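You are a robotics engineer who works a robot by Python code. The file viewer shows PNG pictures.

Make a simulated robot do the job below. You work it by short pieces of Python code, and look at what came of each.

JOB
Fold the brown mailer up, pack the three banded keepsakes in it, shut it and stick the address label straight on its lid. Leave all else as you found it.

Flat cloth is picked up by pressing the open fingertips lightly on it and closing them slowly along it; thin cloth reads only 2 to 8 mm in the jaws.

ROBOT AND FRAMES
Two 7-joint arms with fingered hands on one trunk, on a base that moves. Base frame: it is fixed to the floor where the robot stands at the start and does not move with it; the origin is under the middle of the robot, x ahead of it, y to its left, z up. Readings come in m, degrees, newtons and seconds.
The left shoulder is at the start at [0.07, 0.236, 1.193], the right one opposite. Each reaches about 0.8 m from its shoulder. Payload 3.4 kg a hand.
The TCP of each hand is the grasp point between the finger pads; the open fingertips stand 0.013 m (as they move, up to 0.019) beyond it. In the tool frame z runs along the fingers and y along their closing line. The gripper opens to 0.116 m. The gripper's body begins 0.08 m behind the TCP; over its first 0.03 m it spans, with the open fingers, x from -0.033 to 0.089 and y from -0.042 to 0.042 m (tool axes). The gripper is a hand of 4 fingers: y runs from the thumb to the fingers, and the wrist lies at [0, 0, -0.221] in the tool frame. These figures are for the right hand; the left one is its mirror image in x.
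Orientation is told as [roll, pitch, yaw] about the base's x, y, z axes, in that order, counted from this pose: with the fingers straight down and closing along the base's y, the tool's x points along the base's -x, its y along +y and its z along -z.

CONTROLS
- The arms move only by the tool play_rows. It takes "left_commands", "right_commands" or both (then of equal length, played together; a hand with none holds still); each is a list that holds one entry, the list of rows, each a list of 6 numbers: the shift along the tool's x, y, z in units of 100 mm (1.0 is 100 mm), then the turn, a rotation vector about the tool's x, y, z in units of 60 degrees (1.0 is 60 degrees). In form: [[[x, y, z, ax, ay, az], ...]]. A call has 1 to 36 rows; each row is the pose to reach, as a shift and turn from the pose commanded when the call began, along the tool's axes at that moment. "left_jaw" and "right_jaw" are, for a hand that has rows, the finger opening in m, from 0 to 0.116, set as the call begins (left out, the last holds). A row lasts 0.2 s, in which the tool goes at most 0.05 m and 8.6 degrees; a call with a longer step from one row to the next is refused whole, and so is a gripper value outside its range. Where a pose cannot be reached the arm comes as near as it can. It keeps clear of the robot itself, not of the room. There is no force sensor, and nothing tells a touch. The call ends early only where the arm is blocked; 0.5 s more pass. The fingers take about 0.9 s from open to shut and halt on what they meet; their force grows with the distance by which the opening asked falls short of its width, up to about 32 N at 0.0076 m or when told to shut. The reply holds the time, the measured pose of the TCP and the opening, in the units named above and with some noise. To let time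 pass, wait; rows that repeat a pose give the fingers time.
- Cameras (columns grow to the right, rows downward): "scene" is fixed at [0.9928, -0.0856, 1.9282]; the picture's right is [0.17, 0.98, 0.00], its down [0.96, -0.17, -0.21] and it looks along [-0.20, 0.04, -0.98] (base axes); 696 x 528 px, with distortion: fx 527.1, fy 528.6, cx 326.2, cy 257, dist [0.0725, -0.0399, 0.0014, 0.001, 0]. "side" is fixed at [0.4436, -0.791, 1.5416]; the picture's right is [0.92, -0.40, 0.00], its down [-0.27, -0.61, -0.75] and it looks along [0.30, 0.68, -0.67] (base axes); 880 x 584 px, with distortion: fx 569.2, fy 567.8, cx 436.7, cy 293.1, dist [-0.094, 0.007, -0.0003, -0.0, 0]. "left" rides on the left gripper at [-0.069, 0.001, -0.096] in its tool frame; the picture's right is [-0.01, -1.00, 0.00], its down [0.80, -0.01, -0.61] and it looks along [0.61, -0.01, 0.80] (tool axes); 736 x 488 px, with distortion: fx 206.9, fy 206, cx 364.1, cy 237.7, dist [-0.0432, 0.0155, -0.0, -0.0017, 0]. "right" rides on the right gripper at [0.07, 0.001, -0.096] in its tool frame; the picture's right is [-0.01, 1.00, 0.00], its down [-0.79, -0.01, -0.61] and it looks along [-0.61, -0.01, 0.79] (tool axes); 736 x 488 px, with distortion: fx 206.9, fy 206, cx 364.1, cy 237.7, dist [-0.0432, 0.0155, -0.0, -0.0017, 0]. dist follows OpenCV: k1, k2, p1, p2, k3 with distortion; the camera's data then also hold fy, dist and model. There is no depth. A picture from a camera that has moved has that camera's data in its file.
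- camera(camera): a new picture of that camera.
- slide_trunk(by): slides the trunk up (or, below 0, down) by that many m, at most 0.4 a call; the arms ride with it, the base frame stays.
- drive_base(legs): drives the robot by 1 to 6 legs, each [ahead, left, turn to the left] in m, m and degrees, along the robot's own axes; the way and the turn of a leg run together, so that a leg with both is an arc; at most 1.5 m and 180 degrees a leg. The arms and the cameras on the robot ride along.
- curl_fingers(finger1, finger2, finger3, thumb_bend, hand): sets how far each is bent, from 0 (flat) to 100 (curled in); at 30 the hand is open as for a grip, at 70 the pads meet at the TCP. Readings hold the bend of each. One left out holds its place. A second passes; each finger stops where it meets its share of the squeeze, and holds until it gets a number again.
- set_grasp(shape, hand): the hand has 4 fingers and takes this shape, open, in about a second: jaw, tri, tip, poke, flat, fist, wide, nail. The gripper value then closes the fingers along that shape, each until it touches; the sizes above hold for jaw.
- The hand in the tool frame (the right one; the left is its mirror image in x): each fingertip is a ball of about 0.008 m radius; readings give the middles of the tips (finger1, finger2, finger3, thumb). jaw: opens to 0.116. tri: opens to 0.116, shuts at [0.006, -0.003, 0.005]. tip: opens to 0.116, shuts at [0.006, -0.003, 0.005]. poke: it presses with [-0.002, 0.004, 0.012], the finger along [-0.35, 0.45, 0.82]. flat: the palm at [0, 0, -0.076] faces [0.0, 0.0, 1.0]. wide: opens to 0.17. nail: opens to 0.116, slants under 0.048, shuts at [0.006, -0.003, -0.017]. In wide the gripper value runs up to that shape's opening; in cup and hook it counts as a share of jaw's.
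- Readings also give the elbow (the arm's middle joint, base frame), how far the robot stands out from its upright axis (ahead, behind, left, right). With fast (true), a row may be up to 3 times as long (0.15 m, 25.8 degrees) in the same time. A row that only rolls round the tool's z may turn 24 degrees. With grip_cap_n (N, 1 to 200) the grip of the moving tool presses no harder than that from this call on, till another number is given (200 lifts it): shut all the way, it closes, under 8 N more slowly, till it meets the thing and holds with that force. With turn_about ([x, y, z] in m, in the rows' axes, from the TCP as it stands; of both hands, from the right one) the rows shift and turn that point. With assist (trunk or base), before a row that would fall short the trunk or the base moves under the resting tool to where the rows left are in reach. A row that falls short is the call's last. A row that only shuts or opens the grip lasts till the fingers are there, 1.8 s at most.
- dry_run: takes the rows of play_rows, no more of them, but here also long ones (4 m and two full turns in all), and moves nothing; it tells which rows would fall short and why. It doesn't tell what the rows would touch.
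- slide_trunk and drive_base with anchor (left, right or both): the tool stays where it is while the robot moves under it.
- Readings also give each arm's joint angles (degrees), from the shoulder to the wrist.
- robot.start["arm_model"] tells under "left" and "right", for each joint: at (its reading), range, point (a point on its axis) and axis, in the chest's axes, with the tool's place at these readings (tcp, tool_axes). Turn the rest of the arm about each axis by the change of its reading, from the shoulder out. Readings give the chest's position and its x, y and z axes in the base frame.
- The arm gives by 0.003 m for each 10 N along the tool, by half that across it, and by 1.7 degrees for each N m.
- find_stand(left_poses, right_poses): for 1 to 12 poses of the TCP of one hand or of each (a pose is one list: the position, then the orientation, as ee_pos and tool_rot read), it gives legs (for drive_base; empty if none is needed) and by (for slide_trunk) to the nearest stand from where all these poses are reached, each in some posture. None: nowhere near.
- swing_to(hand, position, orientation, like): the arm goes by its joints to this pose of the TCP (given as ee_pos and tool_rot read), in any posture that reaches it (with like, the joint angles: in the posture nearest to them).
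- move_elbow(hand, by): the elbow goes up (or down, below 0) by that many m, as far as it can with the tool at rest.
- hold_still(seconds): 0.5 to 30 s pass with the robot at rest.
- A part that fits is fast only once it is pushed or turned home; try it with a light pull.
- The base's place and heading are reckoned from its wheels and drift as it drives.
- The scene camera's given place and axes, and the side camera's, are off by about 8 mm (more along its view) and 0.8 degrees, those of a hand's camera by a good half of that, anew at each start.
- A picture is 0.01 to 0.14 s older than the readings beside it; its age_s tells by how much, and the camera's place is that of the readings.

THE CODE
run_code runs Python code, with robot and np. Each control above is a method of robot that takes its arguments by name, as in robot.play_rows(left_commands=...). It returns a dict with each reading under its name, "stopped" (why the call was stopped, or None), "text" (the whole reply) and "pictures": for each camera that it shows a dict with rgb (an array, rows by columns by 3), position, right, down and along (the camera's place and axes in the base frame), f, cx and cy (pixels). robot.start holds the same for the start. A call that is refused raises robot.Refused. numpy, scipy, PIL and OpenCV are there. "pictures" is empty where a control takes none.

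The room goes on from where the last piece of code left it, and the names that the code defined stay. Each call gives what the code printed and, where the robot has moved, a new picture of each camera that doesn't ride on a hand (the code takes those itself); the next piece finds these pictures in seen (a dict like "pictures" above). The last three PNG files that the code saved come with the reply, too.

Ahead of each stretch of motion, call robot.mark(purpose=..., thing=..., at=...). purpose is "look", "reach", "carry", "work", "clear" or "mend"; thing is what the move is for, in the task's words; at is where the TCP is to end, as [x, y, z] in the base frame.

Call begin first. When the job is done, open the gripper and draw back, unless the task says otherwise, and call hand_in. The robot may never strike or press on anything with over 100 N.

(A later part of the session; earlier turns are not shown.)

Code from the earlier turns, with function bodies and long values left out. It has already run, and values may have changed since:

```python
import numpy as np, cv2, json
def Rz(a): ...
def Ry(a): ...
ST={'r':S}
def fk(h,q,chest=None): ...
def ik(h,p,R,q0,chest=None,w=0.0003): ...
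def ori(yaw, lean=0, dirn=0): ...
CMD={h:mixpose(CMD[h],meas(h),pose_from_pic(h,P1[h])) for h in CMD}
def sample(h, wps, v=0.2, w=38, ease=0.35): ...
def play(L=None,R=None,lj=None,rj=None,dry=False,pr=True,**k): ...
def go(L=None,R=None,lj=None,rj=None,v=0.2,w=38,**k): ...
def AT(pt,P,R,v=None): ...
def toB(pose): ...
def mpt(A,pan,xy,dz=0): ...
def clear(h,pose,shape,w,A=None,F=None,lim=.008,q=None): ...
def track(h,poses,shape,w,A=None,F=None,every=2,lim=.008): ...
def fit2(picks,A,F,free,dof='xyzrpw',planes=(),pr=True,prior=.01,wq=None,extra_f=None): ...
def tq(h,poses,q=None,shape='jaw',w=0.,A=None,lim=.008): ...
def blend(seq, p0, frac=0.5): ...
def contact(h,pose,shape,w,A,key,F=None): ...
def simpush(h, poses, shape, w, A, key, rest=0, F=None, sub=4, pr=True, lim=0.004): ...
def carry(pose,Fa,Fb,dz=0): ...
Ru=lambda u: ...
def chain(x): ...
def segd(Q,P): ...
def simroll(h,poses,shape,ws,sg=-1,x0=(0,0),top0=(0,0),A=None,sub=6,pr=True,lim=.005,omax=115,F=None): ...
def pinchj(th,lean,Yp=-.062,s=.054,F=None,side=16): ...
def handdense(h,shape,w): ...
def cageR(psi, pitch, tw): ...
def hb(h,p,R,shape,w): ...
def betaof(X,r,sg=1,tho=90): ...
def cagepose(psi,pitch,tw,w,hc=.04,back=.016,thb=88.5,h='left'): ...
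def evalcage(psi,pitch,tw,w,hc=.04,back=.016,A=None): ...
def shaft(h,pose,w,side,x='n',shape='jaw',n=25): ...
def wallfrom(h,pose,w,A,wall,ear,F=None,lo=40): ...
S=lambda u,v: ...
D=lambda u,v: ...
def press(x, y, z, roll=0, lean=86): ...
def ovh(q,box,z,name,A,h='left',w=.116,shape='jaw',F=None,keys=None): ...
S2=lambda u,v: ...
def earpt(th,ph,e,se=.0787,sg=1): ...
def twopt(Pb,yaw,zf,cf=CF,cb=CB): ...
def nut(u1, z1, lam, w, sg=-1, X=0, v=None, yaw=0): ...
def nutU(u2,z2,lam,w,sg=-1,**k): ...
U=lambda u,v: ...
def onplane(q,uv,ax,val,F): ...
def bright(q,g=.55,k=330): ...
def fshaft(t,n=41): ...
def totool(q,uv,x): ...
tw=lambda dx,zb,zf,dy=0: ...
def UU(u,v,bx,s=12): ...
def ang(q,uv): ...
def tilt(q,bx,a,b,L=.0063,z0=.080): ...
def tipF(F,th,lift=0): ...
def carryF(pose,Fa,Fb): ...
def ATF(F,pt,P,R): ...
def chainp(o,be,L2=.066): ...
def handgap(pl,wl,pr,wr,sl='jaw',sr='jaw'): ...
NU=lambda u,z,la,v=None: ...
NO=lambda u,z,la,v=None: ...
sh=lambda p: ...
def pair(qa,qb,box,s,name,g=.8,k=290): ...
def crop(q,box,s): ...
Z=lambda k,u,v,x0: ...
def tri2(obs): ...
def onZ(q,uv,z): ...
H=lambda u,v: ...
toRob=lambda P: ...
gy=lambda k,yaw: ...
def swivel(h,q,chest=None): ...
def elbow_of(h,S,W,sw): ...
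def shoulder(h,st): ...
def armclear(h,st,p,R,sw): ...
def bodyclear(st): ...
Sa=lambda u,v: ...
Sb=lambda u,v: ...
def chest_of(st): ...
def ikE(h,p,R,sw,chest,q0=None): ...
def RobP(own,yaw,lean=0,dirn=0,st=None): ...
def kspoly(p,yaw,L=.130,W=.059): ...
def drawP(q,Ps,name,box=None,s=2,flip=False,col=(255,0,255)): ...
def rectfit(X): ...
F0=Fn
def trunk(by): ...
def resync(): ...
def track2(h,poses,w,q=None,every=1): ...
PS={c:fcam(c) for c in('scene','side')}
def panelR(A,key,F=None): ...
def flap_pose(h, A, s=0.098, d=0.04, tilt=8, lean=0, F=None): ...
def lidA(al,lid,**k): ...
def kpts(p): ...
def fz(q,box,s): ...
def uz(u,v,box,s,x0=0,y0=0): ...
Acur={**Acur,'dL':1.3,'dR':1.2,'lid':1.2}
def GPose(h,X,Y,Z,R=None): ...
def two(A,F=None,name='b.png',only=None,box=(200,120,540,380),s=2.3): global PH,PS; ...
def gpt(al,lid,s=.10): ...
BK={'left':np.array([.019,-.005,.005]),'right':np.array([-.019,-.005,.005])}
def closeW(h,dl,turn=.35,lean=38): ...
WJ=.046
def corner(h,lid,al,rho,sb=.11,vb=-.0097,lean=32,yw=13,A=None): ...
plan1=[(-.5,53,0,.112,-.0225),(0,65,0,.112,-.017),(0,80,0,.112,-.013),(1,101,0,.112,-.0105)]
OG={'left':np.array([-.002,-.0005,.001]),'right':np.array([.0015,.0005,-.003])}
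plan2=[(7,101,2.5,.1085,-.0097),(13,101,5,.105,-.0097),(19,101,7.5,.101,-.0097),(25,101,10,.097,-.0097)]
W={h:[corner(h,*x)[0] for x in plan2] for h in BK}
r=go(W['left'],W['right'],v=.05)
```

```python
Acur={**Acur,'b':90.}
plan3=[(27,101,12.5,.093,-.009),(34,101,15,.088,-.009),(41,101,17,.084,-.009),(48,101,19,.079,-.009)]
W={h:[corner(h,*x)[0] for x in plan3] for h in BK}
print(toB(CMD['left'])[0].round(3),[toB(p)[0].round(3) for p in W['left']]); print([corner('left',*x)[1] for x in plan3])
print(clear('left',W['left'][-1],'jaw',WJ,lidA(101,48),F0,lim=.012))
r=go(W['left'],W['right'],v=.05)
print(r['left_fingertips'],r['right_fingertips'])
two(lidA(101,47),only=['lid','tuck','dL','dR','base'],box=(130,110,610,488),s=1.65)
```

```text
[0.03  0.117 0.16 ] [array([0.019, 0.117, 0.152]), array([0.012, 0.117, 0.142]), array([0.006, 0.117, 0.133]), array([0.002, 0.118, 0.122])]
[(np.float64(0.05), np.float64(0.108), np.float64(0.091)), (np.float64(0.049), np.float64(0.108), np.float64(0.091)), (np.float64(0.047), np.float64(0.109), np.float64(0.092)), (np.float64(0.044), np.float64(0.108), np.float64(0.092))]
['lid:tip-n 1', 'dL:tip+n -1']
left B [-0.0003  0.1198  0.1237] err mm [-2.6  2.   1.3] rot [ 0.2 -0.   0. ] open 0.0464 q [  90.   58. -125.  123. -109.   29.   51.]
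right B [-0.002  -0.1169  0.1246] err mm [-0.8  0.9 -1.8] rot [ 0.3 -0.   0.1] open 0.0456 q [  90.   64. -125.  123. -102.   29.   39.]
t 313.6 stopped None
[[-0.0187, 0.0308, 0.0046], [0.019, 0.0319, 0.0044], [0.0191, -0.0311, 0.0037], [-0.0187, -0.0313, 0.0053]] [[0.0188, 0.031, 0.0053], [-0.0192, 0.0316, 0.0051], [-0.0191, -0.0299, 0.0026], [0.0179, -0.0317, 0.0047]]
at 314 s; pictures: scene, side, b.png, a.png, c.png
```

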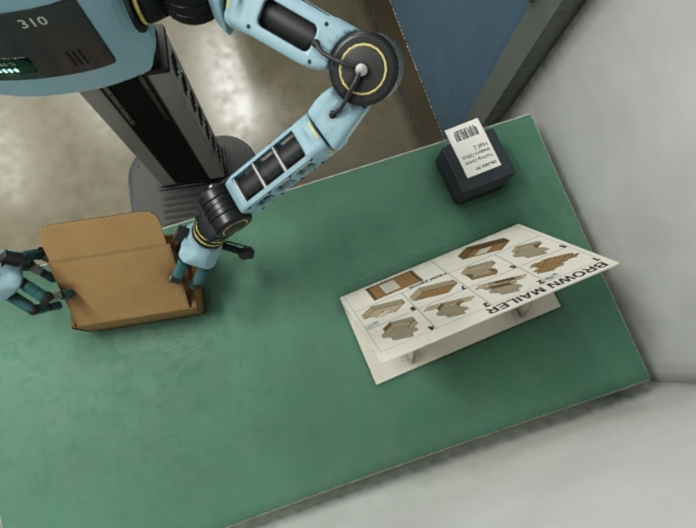

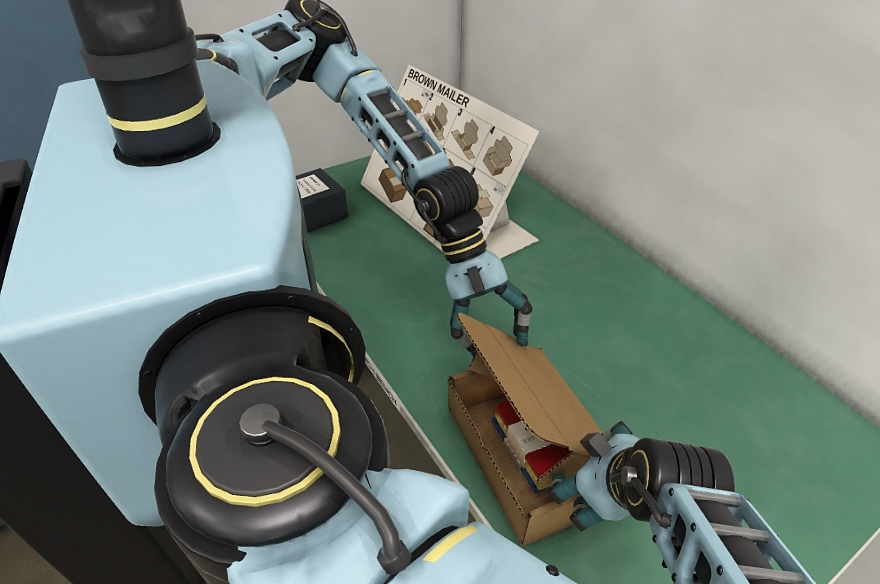

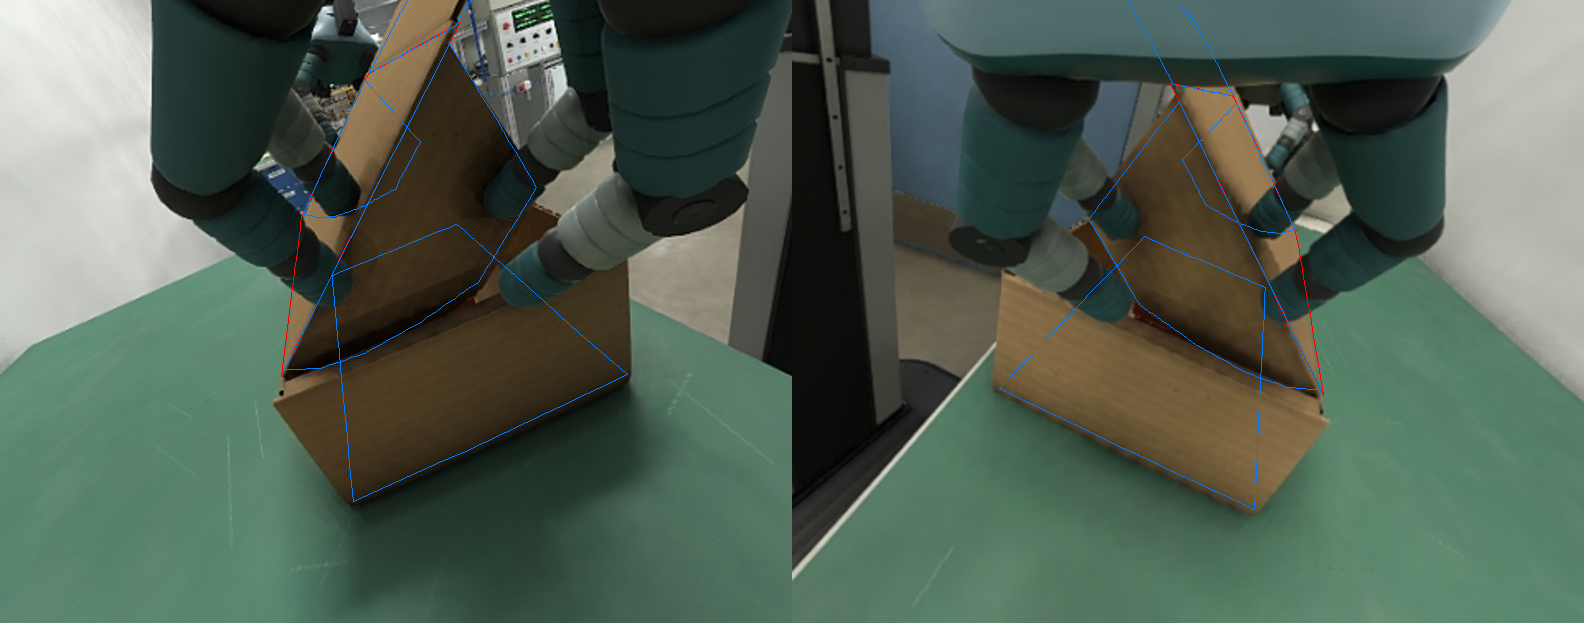

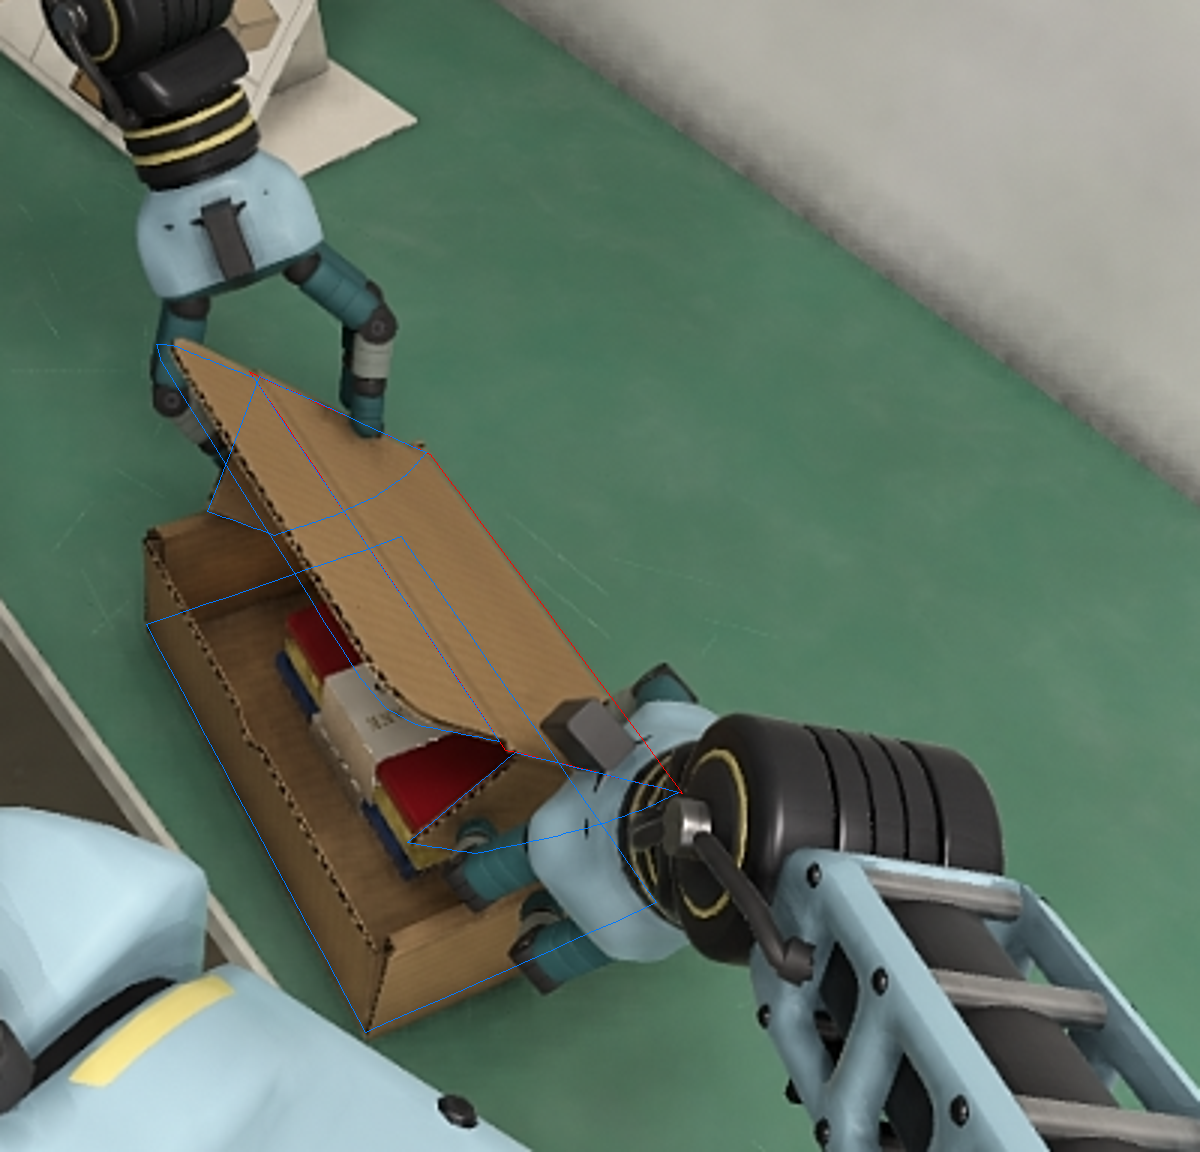

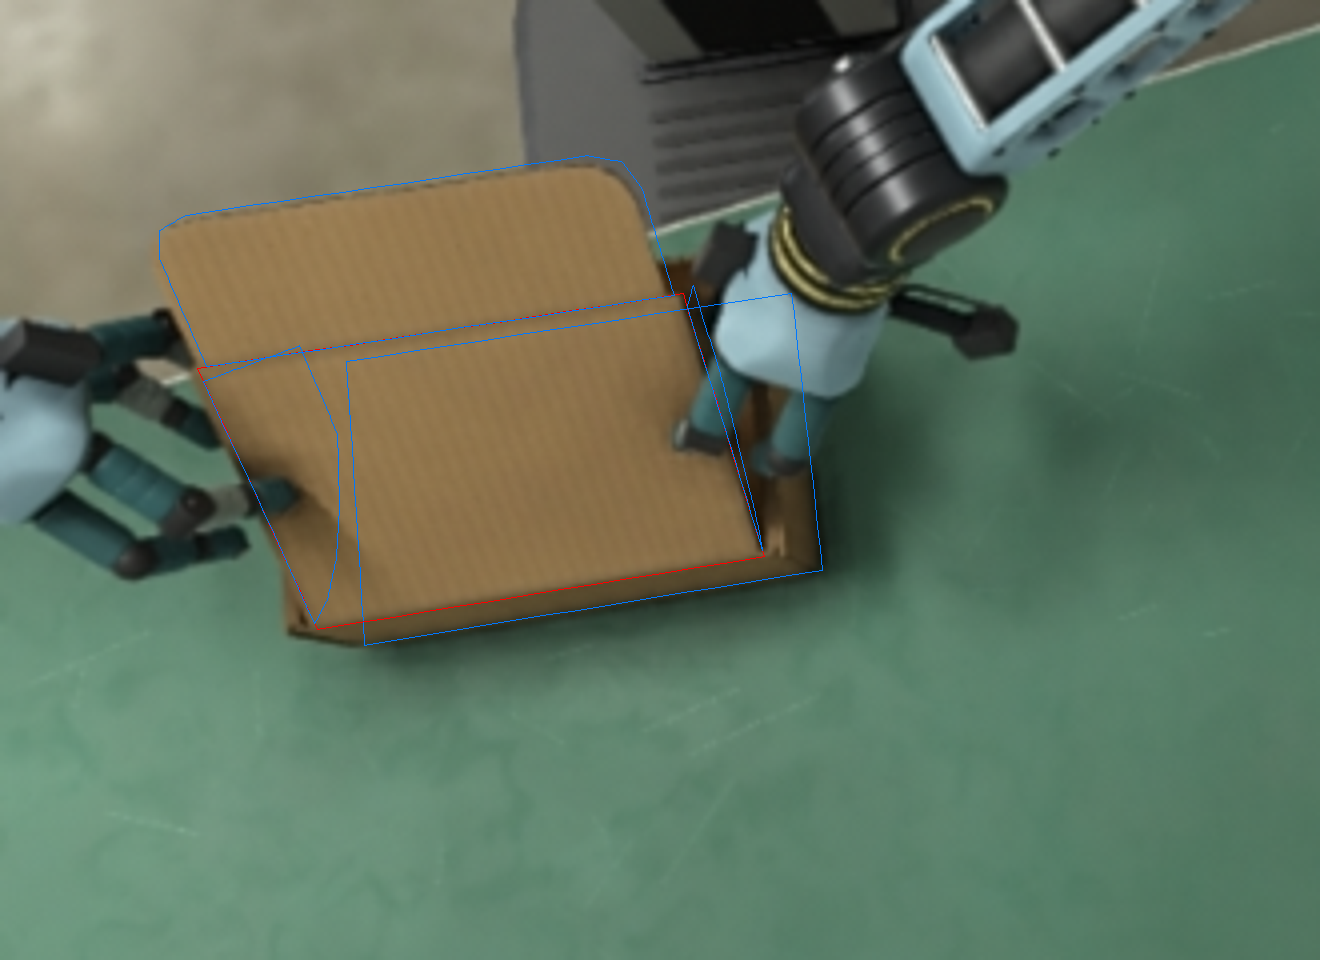

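```python
Dn=lambda u,v:np.array([(u+.5)/3-.5+400,(v+.5)/3-.5+200])
pk=[(PS['side'],Dn(259,371),'lid',(.302,.107),-.0022),(PS['side'],Dn(512,750),'lid',(.302,-.107)),(PS['scene'],S(195,370),'lid',(.302,-.107),-.0022),(PS['scene'],S(680,296),'lid',(.302,.107),-.0022),(PS['scene'],S(400,190),'tuck',((.374,-.08),(.374,.08)),-.001),(PS['side'],Dn(290,540),'tuck',((.374,-.08),(.374,.08)),-.001),(PS['scene'],S(540,592),'lid',((.1535,-.1),(.1535,.1)),-.0022),(PS['side'],Dn(520,570),'lid',((.1535,-.1),(.1535,.1)),-.0022)]
Fn,An=fit2(pk,lidA(101,47),F0,['b','lid','tuck'],'')
Acur={**An,'dL':90,'dR':90}
WT=.07; YT=-.015
def tuckA(th,be): return {**Acur,'lid':180-th-Acur['b'],'tuck':be}
def tuckpose(th,be,a,gap=None,rho=0,Y=None,off=0):
    A=tuckA(th,be); C=mpt(A,'tuck',(.302+a,YT if Y is None else Y),-.0022-.0078-off); tf=np.array([0,WT/2+.008,.005]); o,Q=panelR(A,'lid',(np.zeros(3),np.eye(3)))
    g=lambda r:-((C+Ry(-r)@ori(90)@(tf*[0,-2,0])-o)@Q[:,2])-.0022-.0078
    if gap is not None:
        rs=np.linspace(-15,50,651); gs=np.array([g(r) for r in rs]); rho=max(rho,rs[np.argmin(abs(gs-gap))])
    return AT(tf,C-OG['right'],Ry(-rho)@ori(90)),(round(rho,1),round(g(rho),4),C.round(3).tolist())
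th0=180-Acur['b']-Acur['lid']; print('theta',th0)
def avalue(th,be,rho,a0=.060): return a0-.0078*np.radians((be-th)-(Acur['tuck']-th0)-rho)
planT=[(th0,Acur['tuck'],None,0),(th0-1,20,None,0),(th0-2,40,None,0),(th0-4,60,None,2),(38,80,.006,4),(36,95,.005,6),(34,108,.003,8),(30,109,0,0),(26,107,0,0),(22,103,0,0),(19,100,0,0)]
q=ST['r']['right_joint angles']
for th,be,gp,rh in planT:
    p,inf=tuckpose(th,be,avalue(th,be,rh),gp,rh); p,inf=tuckpose(th,be,avalue(th,be,inf[0]),gp,rh); q,e_,a_=ik('right',*p,q); A=tuckA(th,be); tip=mpt(A,'tuck',(.374,0),-.0022)
    print(round(th),be,round(avalue(th,be,inf[0]),3),inf,'tip',tip[[0,2]].round(3),q.round(0),'W',(Rz(1.5)@(fk('right',q)[2][5]-[.366,-.416,0])).round(3),[c for c in clear('right',(p[0]+F0[1]@OG['right'],p[1]),'jaw',WT,A,F0,lim=.008)])
print('front wall top',mpt(Acur,'f',(-.1535,0)).round(4))
stop=AT((0,0,0),(.108,.04,.058),ori(0)); print(ikE('left',*stop,100,(np.array(ST['r']['chest position']),np.array(ST['r']['chest axes']).T),[80,20,-110,50,-80,50,-20]),clear('left',stop,'jaw',.116,Acur,F0,lim=.02))
print([handgap(stop,.116,tuckpose(th,be,avalue(th,be,8),gp,rh)[0],WT) for th,be,gp,rh in planT][::2])
```

```text
pose [ 0.7524 -0.4429  0.8225] [ 0.    0.   -1.21] {'b': 89.9, 'lid': 46.7, 'tuck': -0.6} res [2.2 1.7 0.4 0.5 0.3 0.1 0.8 0.6] []
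theta 43.39185440393348
43 -0.5569862837721758 0.06 (0, np.float64(0.0597), [-0.068, -0.015, 0.229]) tip [-0.082  0.231] [ 111.   21. -114.  115.  -78.   68.   87.] W [ 0.36  -0.032  1.281] ['tuck:tip+c 1']
42 20 0.057 (0, np.float64(0.0379), [-0.083, -0.015, 0.209]) tip [-0.1    0.207] [ 109.   21. -115.  118.  -81.   66.   91.] W [ 0.346 -0.032  1.261] ['tuck:tip+n 1']
41 40 0.054 (0, np.float64(0.0197), [-0.09, -0.015, 0.187]) tip [-0.108  0.18 ] [ 107.   19. -118.  118.  -85.   64.   93.] W [ 0.339 -0.033  1.239] ['tuck:tip+c 1']
39 60 0.051 (2, np.float64(0.0073), [-0.091, -0.015, 0.163]) tip [-0.107  0.149] [ 106.   18. -120.  119.  -90.   61.   97.] W [ 0.33  -0.033  1.217] ['tuck:tip+c 1']
38 80 0.05 (np.float64(9.1), np.float64(0.006), [-0.085, -0.015, 0.144]) tip [-0.096  0.123] [ 105.   16. -123.  121. -102.   60.  107.] W [ 0.308 -0.033  1.199] ['lid:tip-n 7', 'tuck:tip+n 1']
36 95 0.048 (np.float64(11.2), np.float64(0.005), [-0.077, -0.015, 0.13]) tip [-0.083  0.105] [ 104.   14. -125.  120. -106.   59.  109.] W [ 0.306 -0.033  1.186] ['lid:tip-c 6', 'tuck:tip+n 1']
34 108 0.045 (np.float64(9.4), np.float64(0.003), [-0.069, -0.015, 0.12]) tip [-0.069  0.092] [ 102.   14. -125.  117. -104.   58.  105.] W [ 0.322 -0.033  1.176] ['lid:tip-n 4', 'tuck:tip+n 1']
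30 109 0.045 (np.float64(10.0), np.float64(-0.0), [-0.071, -0.015, 0.11]) tip [-0.069  0.082] [ 101.   14. -126.  117. -107.   58.  107.] W [ 0.318 -0.033  1.166] ['lid:tip-n 1', 'tuck:tip+c 1']
26 107 0.045 (np.float64(14.4), np.float64(0.0), [-0.075, -0.015, 0.1]) tip [-0.071  0.072] [ 100.   12. -128.  119. -115.   59.  115.] W [ 0.296 -0.033  1.156] ['lid:tip-c 1', 'tuck:tip+n 1']
22 103 0.046 (np.float64(19.0), np.float64(0.0), [-0.079, -0.015, 0.09]) tip [-0.075  0.063] [  99.   10. -129.  122. -123.   63.  123.] W [ 0.274 -0.033  1.144] ['f:tip+c 4', 'lid:tip-c 1', 'tuck:tip+c 1']
19 100 0.046 (np.float64(22.3), np.float64(0.0), [-0.082, -0.015, 0.083]) tip [-0.078  0.055] [  97.    8. -130.  123. -128.   65.  128.] W [ 0.258 -0.033  1.134] ['f:tip+n -4', 'lid:tip-n 1', 'tuck:tip+n 1']
front wall top [-0.0809  0.      0.0776]
(array([  76.4189,    8.9641, -109.252 ,   65.8966,  -94.1658,   65.283 ,  -29.4405]), np.float64(8.414999846505084e-11), np.float64(1.2409948257218723e-11), np.float64(99.99999999976085)) ['b:mid+n 2', 'lid:mid+n 2', 'bL:tip+n 7', 'dL:mid+n 6', 'oL:tip+n 8', 'sL:mid+n 8', 'iL:mid+n 8']
[(14, np.str_('drum'), np.str_('mid-n')), (41, np.str_('drum'), np.str_('mid-n')), (57, np.str_('drum'), np.str_('mid-n')), (43, np.str_('box'), np.str_('mid-n')), (49, np.str_('box'), np.str_('mid-n')), (62, np.str_('box'), np.str_('mid-n'))]
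at 314 s; pictures: none, as the robot has not moved
```

```python
OG['right']=np.array([.0005,.0015,-.002])
p0,R0_=toB(CMD['right']); t0=tuckpose(th0,-.6,.060,None,0,off=.006)[0]; pt=toB(t0)[0]
wr=[AT((0,0,0),p0+[0.002,-.035,.006],Ry(-16)@Rz(11)@ori(90,30,270))+(.08,),AT((0,0,0),(-.008,-.178,.19),Ry(-8)@Rz(6)@ori(90,20,270)),AT((0,0,0),(-.018,-.15,.255),ori(92,9,270)),AT((0,0,0),pt+[0,-.04,.022],ori(90,2,270)),t0+(.08,)]
sr=sample('right',wr,.16,38)
track('right',sr,'jaw',WT,Acur,F0,every=1,lim=.012); print([handgap(CMD['left'],WJ,p,WT)[0] for p in sr])
```

```text
r 0 [  90.   64. -125.  122.  -99.   30.   37.] 0.0 0.0 ['lid:tip-n 10', 'dR:tip+n -3']
  r 1 [  91.   66. -125.  122.  -96.   31.   34.] 0.0 0.0 ['lid:tip-n 11', 'dR:tip+n 9']
  r 2 [  92.   68. -125.  122.  -93.   33.   31.] 0.0 0.0 []
  r 3 [  96.   71. -124.  124.  -93.   40.   35.] 0.0 0.0 []
  r 4 [ 101.   73. -122.  127.  -91.   49.   41.] 0.0 0.0 []
  r 5 [ 105.   71. -120.  129.  -89.   58.   48.] 0.0 0.0 []
  r 6 [ 109.   67. -117.  130.  -85.   65.   55.] 0.0 0.0 []
  r 7 [ 112.   59. -115.  128.  -81.   70.   63.] 0.0 0.0 []
  r 8 [ 112.   50. -114.  127.  -80.   71.   71.] 0.0 0.0 []
  r 9 [ 112.   42. -112.  124.  -79.   71.   77.] 0.0 0.0 []
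  r 10 [ 111.   34. -111.  121.  -78.   72.   82.] 0.0 0.0 []
  r 11 [ 111.   30. -110.  119.  -78.   72.   83.] 0.0 0.0 []
  r 12 [ 110.   26. -110.  116.  -79.   72.   85.] 0.0 0.0 []
  r 13 [ 109.   23. -111.  115.  -79.   71.   86.] 0.0 0.0 ['tuck:tip+c 10']
  r 14 [ 108.   23. -111.  114.  -79.   71.   86.] 0.0 0.0 ['tuck:tip+c 8']
[171, 184, 199, 218, 233, 241, 240, 229, 203, 175, 149, 134, 119, 107, 102]
at 314 s; pictures: none, as the robot has not moved
```

```python
robot.mark(purpose='reach',thing='tuck flap of the mailer lid',at=[float(x) for x in t0[0]])
r=play(R=sr,rj=WT)
print(r['right_fingertips'])
two(Acur,only=['lid','tuck','dL','dR','base','f'],box=(130,80,610,488),s=1.65)
```

```text
left B [-0.0002  0.1203  0.1234] err mm [-2.5  2.5  1. ] rot [ 0.2  0.2 -0.1] open 0.0463 q [  88.   59. -123.  123. -109.   30.   50.]
right B [-0.0211 -0.0133  0.2359] err mm [ 0.5  3.2 -4.1] rot [0.  0.3 0. ] open 0.0685 q [ 107.   23. -110.  115.  -80.   72.   87.]
t 318.0 stopped None
[[0.0187, 0.043, 0.0042], [-0.0189, 0.0433, 0.0037], [-0.0185, -0.0434, 0.0051], [0.0188, -0.0426, 0.0043]]
at 318 s; pictures: scene, side, b.png, a.png, c.png
```

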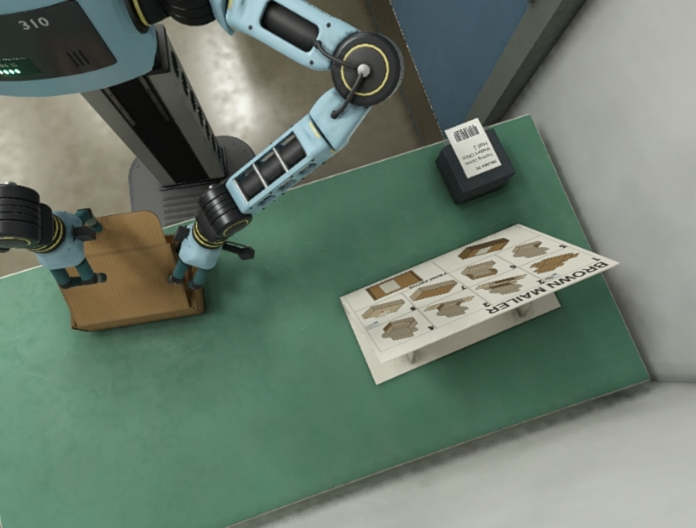

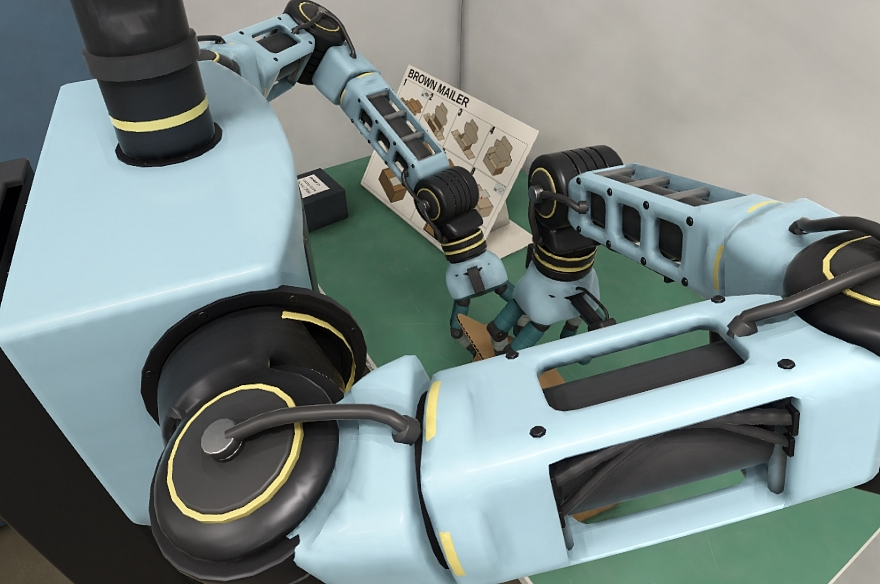

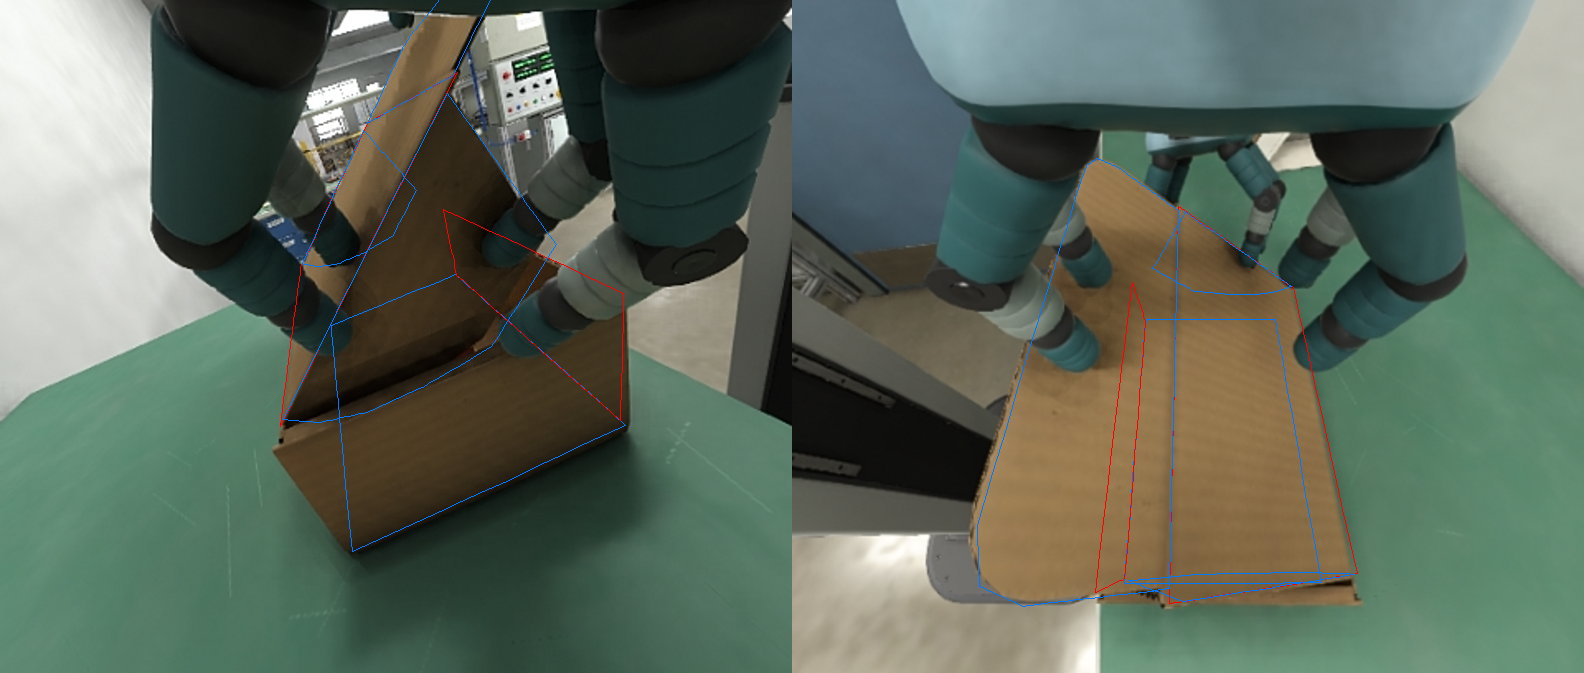

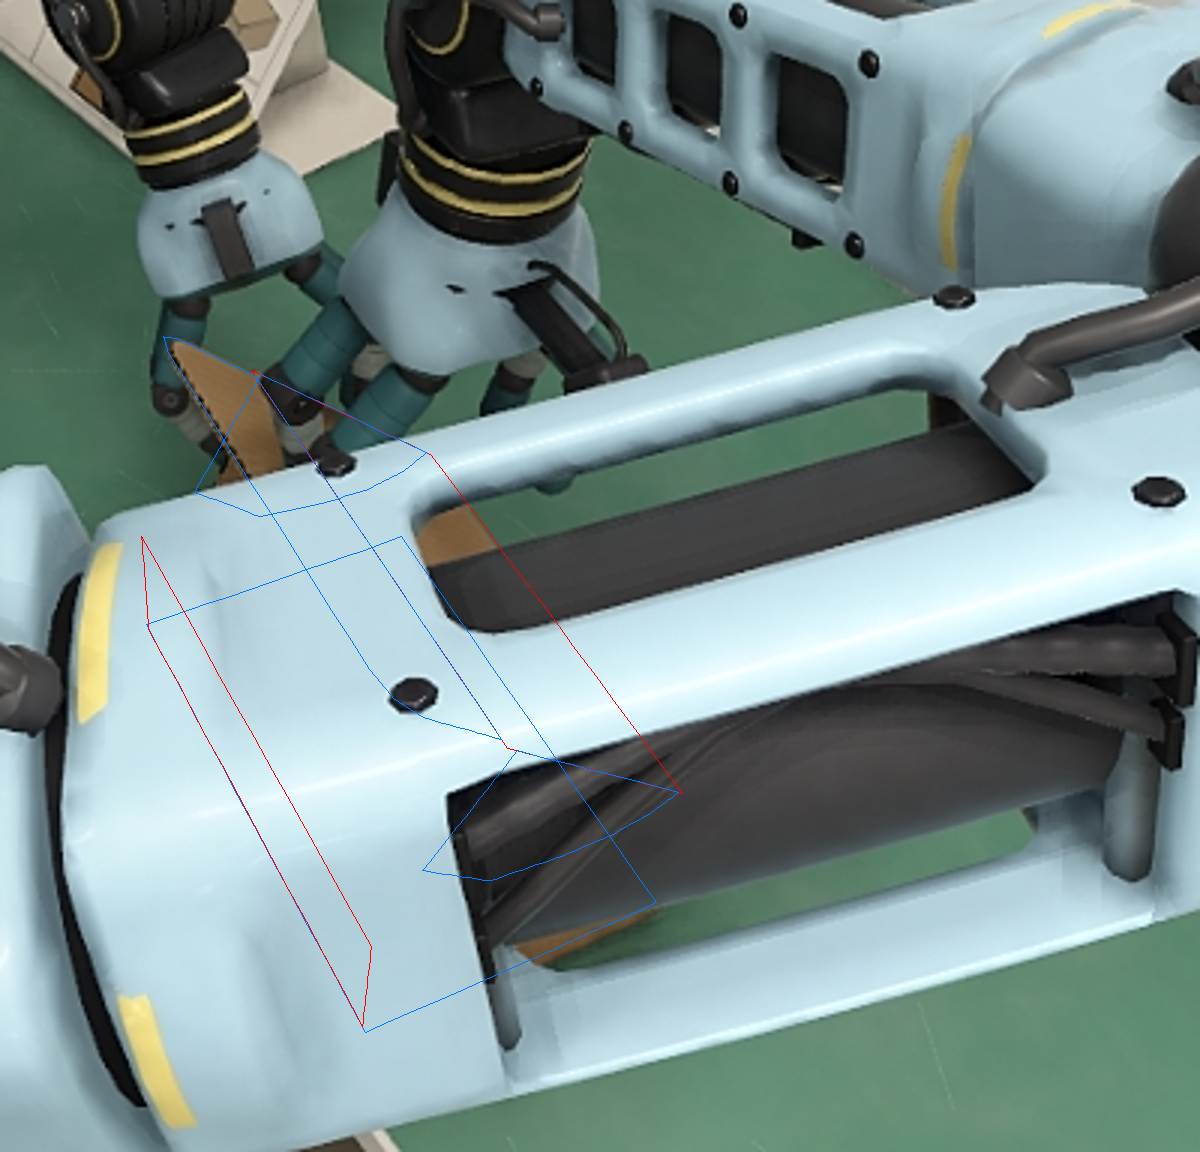

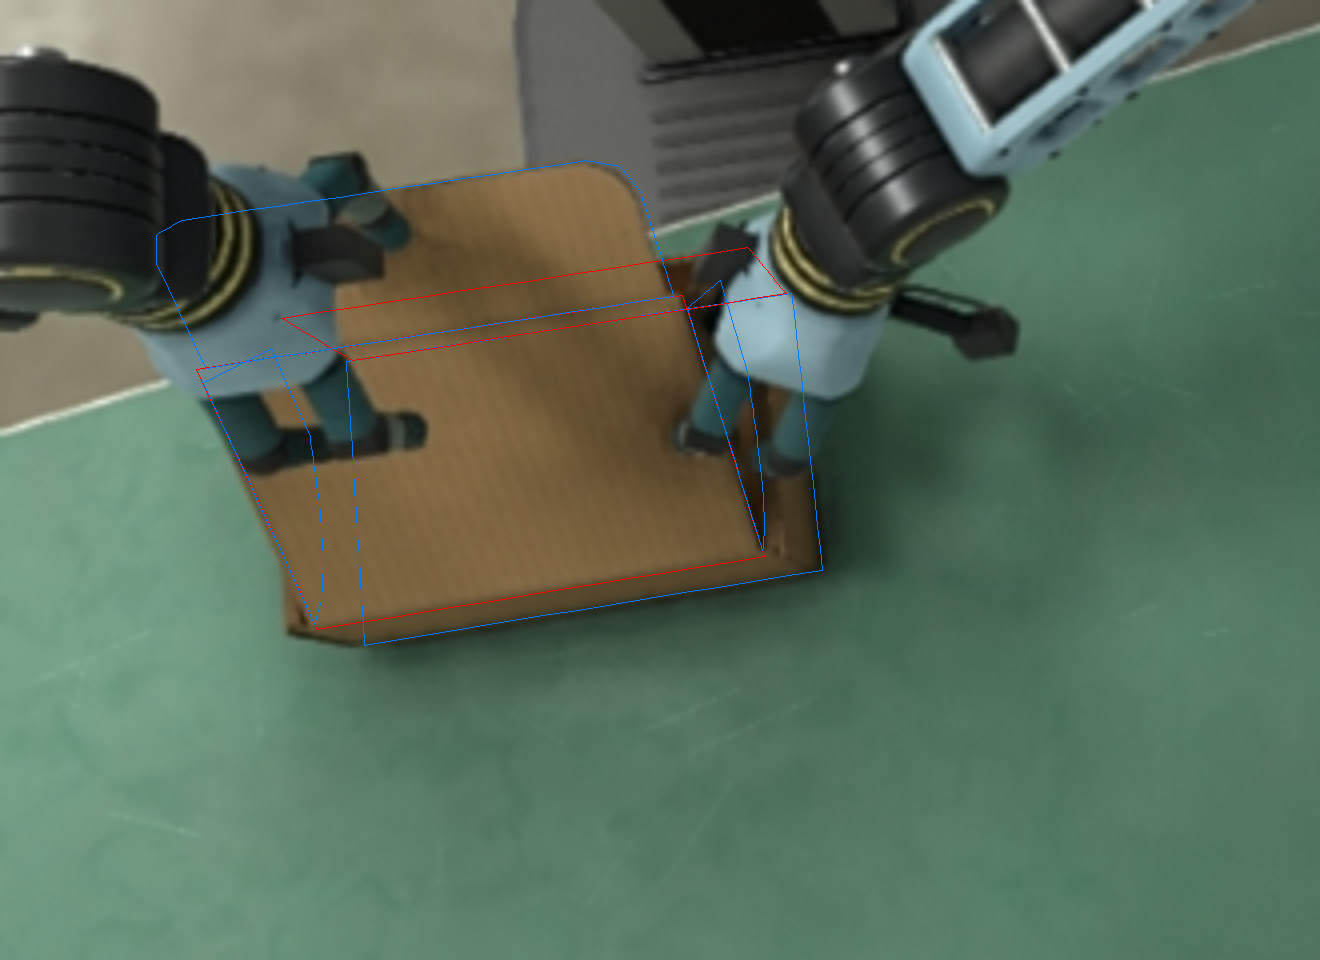

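```python
OG['right']=np.array([.0005,.0025,-.0033]); OG['left']=np.array([-.002,.001,.0005])
p0,R0_=toB(CMD['left']); YS=.033
wl=[AT((0,0,0),p0+[.004,.04,.008],Ry(-15)@Rz(-14)@ori(90,30,90))+(.09,),AT((0,0,0),(.06,.185,.14),Ry(-5)@ori(52,20,90)),AT((0,0,0),(.118,.15,.125),ori(20,10,90)),AT((0,0,0),(.122,.07,.08),ori(2,2,90)),AT((0,0,0),np.array([.1085,YS,.058])-OG['left'],ori(0))+(.06,)]
sl=sample('left',wl,.16,40)
wr=[tuckpose(th0,-.6,.060)[0],tuckpose(th0-.5,10,avalue(th0,10,0))[0],tuckpose(th0-1,22,avalue(th0,22,0))[0]]
sr=sample('right',wr,.02,30); print(len(sl),len(sr))
track('left',sl,'jaw',.116,tuckA(th0,10),F0,every=1,lim=.012); print([handgap(p,.116,sr[min(i,len(sr)-1)],WT)[0] for i,p in enumerate(sl)])
play(sl,sr,dry=True)
```

```text
18 10
  l 0 [  89.   59. -123.  122. -106.   30.   47.] 0.0 0.0 ['dL:tip+n 5']
  l 1 [  90.   61. -123.  122. -100.   31.   41.] 0.0 0.0 []
  l 2 [  91.   63. -123.  121.  -94.   34.   35.] 0.0 0.0 []
  l 3 [  93.   63. -122.  118.  -90.   39.   26.] 0.0 0.0 []
  l 4 [  94.   60. -121.  114.  -87.   43.   17.] 0.0 0.0 []
  l 5 [  94.   57. -120.  109.  -86.   46.    9.] 0.0 0.0 []
  l 6 [  94.   52. -118.  104.  -83.   49.    1.] 0.0 0.0 []
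  l 7 [  93.   47. -117.   98.  -81.   52.   -8.] 0.0 0.0 []
  l 8 [  92.   41. -116.   91.  -80.   55.  -15.] 0.0 0.0 []
  l 9 [  91.   36. -116.   87.  -80.   57.  -21.] 0.0 0.0 []
  l 10 [  90.   30. -116.   83.  -81.   58.  -25.] 0.0 0.0 []
  l 11 [  88.   22. -117.   78.  -82.   59.  -27.] 0.0 0.0 []
  l 12 [  86.   15. -117.   72.  -83.   60.  -30.] 0.0 0.0 []
  l 13 [  84.   11. -117.   69.  -84.   60.  -31.] 0.0 0.0 []
  l 14 [  83.    9. -118.   67.  -84.   60.  -31.] 0.0 0.0 ['oL:mid+n 12']
  l 15 [  82.    7. -118.   65.  -84.   60.  -31.] 0.0 0.0 ['b:mid+n 9', 'lid:mid+n 9', 'bL:mid+n 12', 'dL:mid+n 12', 'oL:tip+n 12']
  l 16 [  82.    5. -118.   64.  -85.   61.  -30.] 0.0 0.0 ['b:mid+n 6', 'lid:mid+n 6', 'dL:mid+n 11']
  l 17 [  81.    5. -118.   63.  -85.   61.  -30.] 0.0 0.0 ['b:mid+n 5', 'lid:mid+n 5']
[106, 118, 132, 138, 146, 152, 151, 150, 146, 138, 124, 100, 71, 58, 48, 39, 31, 29]
18 rows: every row is in reach
left fingertips at the last pose, as now bent (base frame): [[0.881, -0.382, 0.875], [0.843, -0.381, 0.876], [0.842, -0.443, 0.875], [0.88, -0.444, 0.874]]
right fingertips at the last pose, as now bent (base frame): [[0.668, -0.476, 1.032], [0.669, -0.438, 1.032], [0.755, -0.44, 1.03], [0.754, -0.478, 1.03]]
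at 318 s; pictures: scene, side
```

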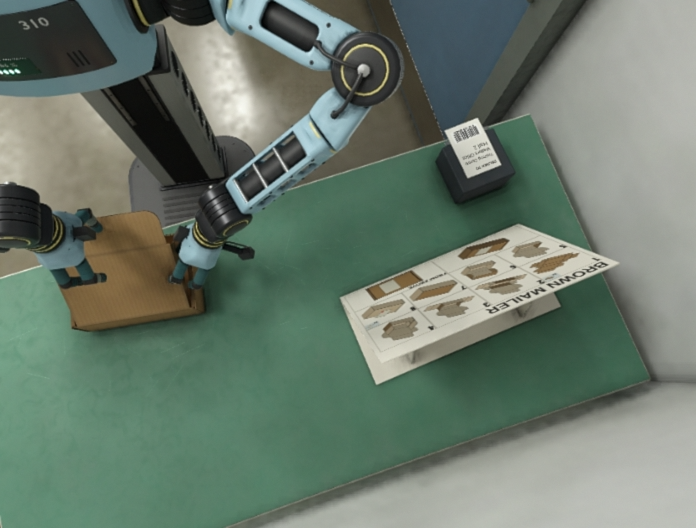

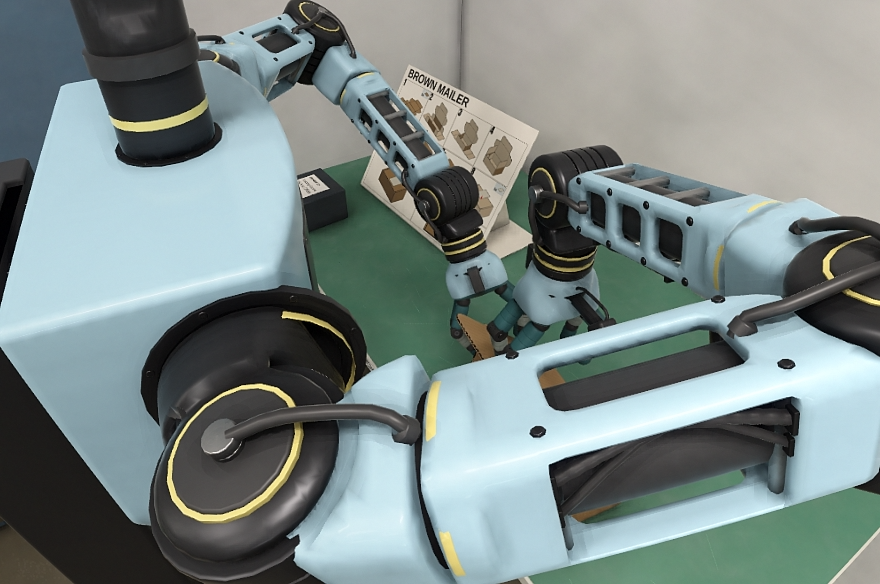

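```python
robot.mark(purpose='work',thing='tuck flap of the mailer lid',at=[float(x) for x in tuckpose(34,108,.045,.003,8)[0][0]])
r=play(sl,sr,lj=.116)
print(r['right_fingertips'])
two(tuckA(th0-1,22),only=['lid','tuck','dL','dR','base','f','b'],box=(130,80,610,488),s=1.65)
```

```text
left B [0.1092 0.0346 0.0582] err mm [-1.3  2.6  0.7] rot [ 0.5  0.5 -0.1] open 0.1153 q [  82.    5. -119.   66.  -84.   60.  -29.]
right B [-0.0402 -0.0149  0.2133] err mm [ 1.1  2.6 -2.1] rot [0.  0.3 0. ] open 0.0687 q [ 105.   22. -112.  118.  -84.   69.   92.]
t 322.8 stopped None
[[0.0187, 0.043, 0.0042], [-0.0189, 0.0433, 0.0037], [-0.0185, -0.0434, 0.0051], [0.0188, -0.0426, 0.0043]]
at 323 s; pictures: scene, side, b.png, a.png, c.png
```

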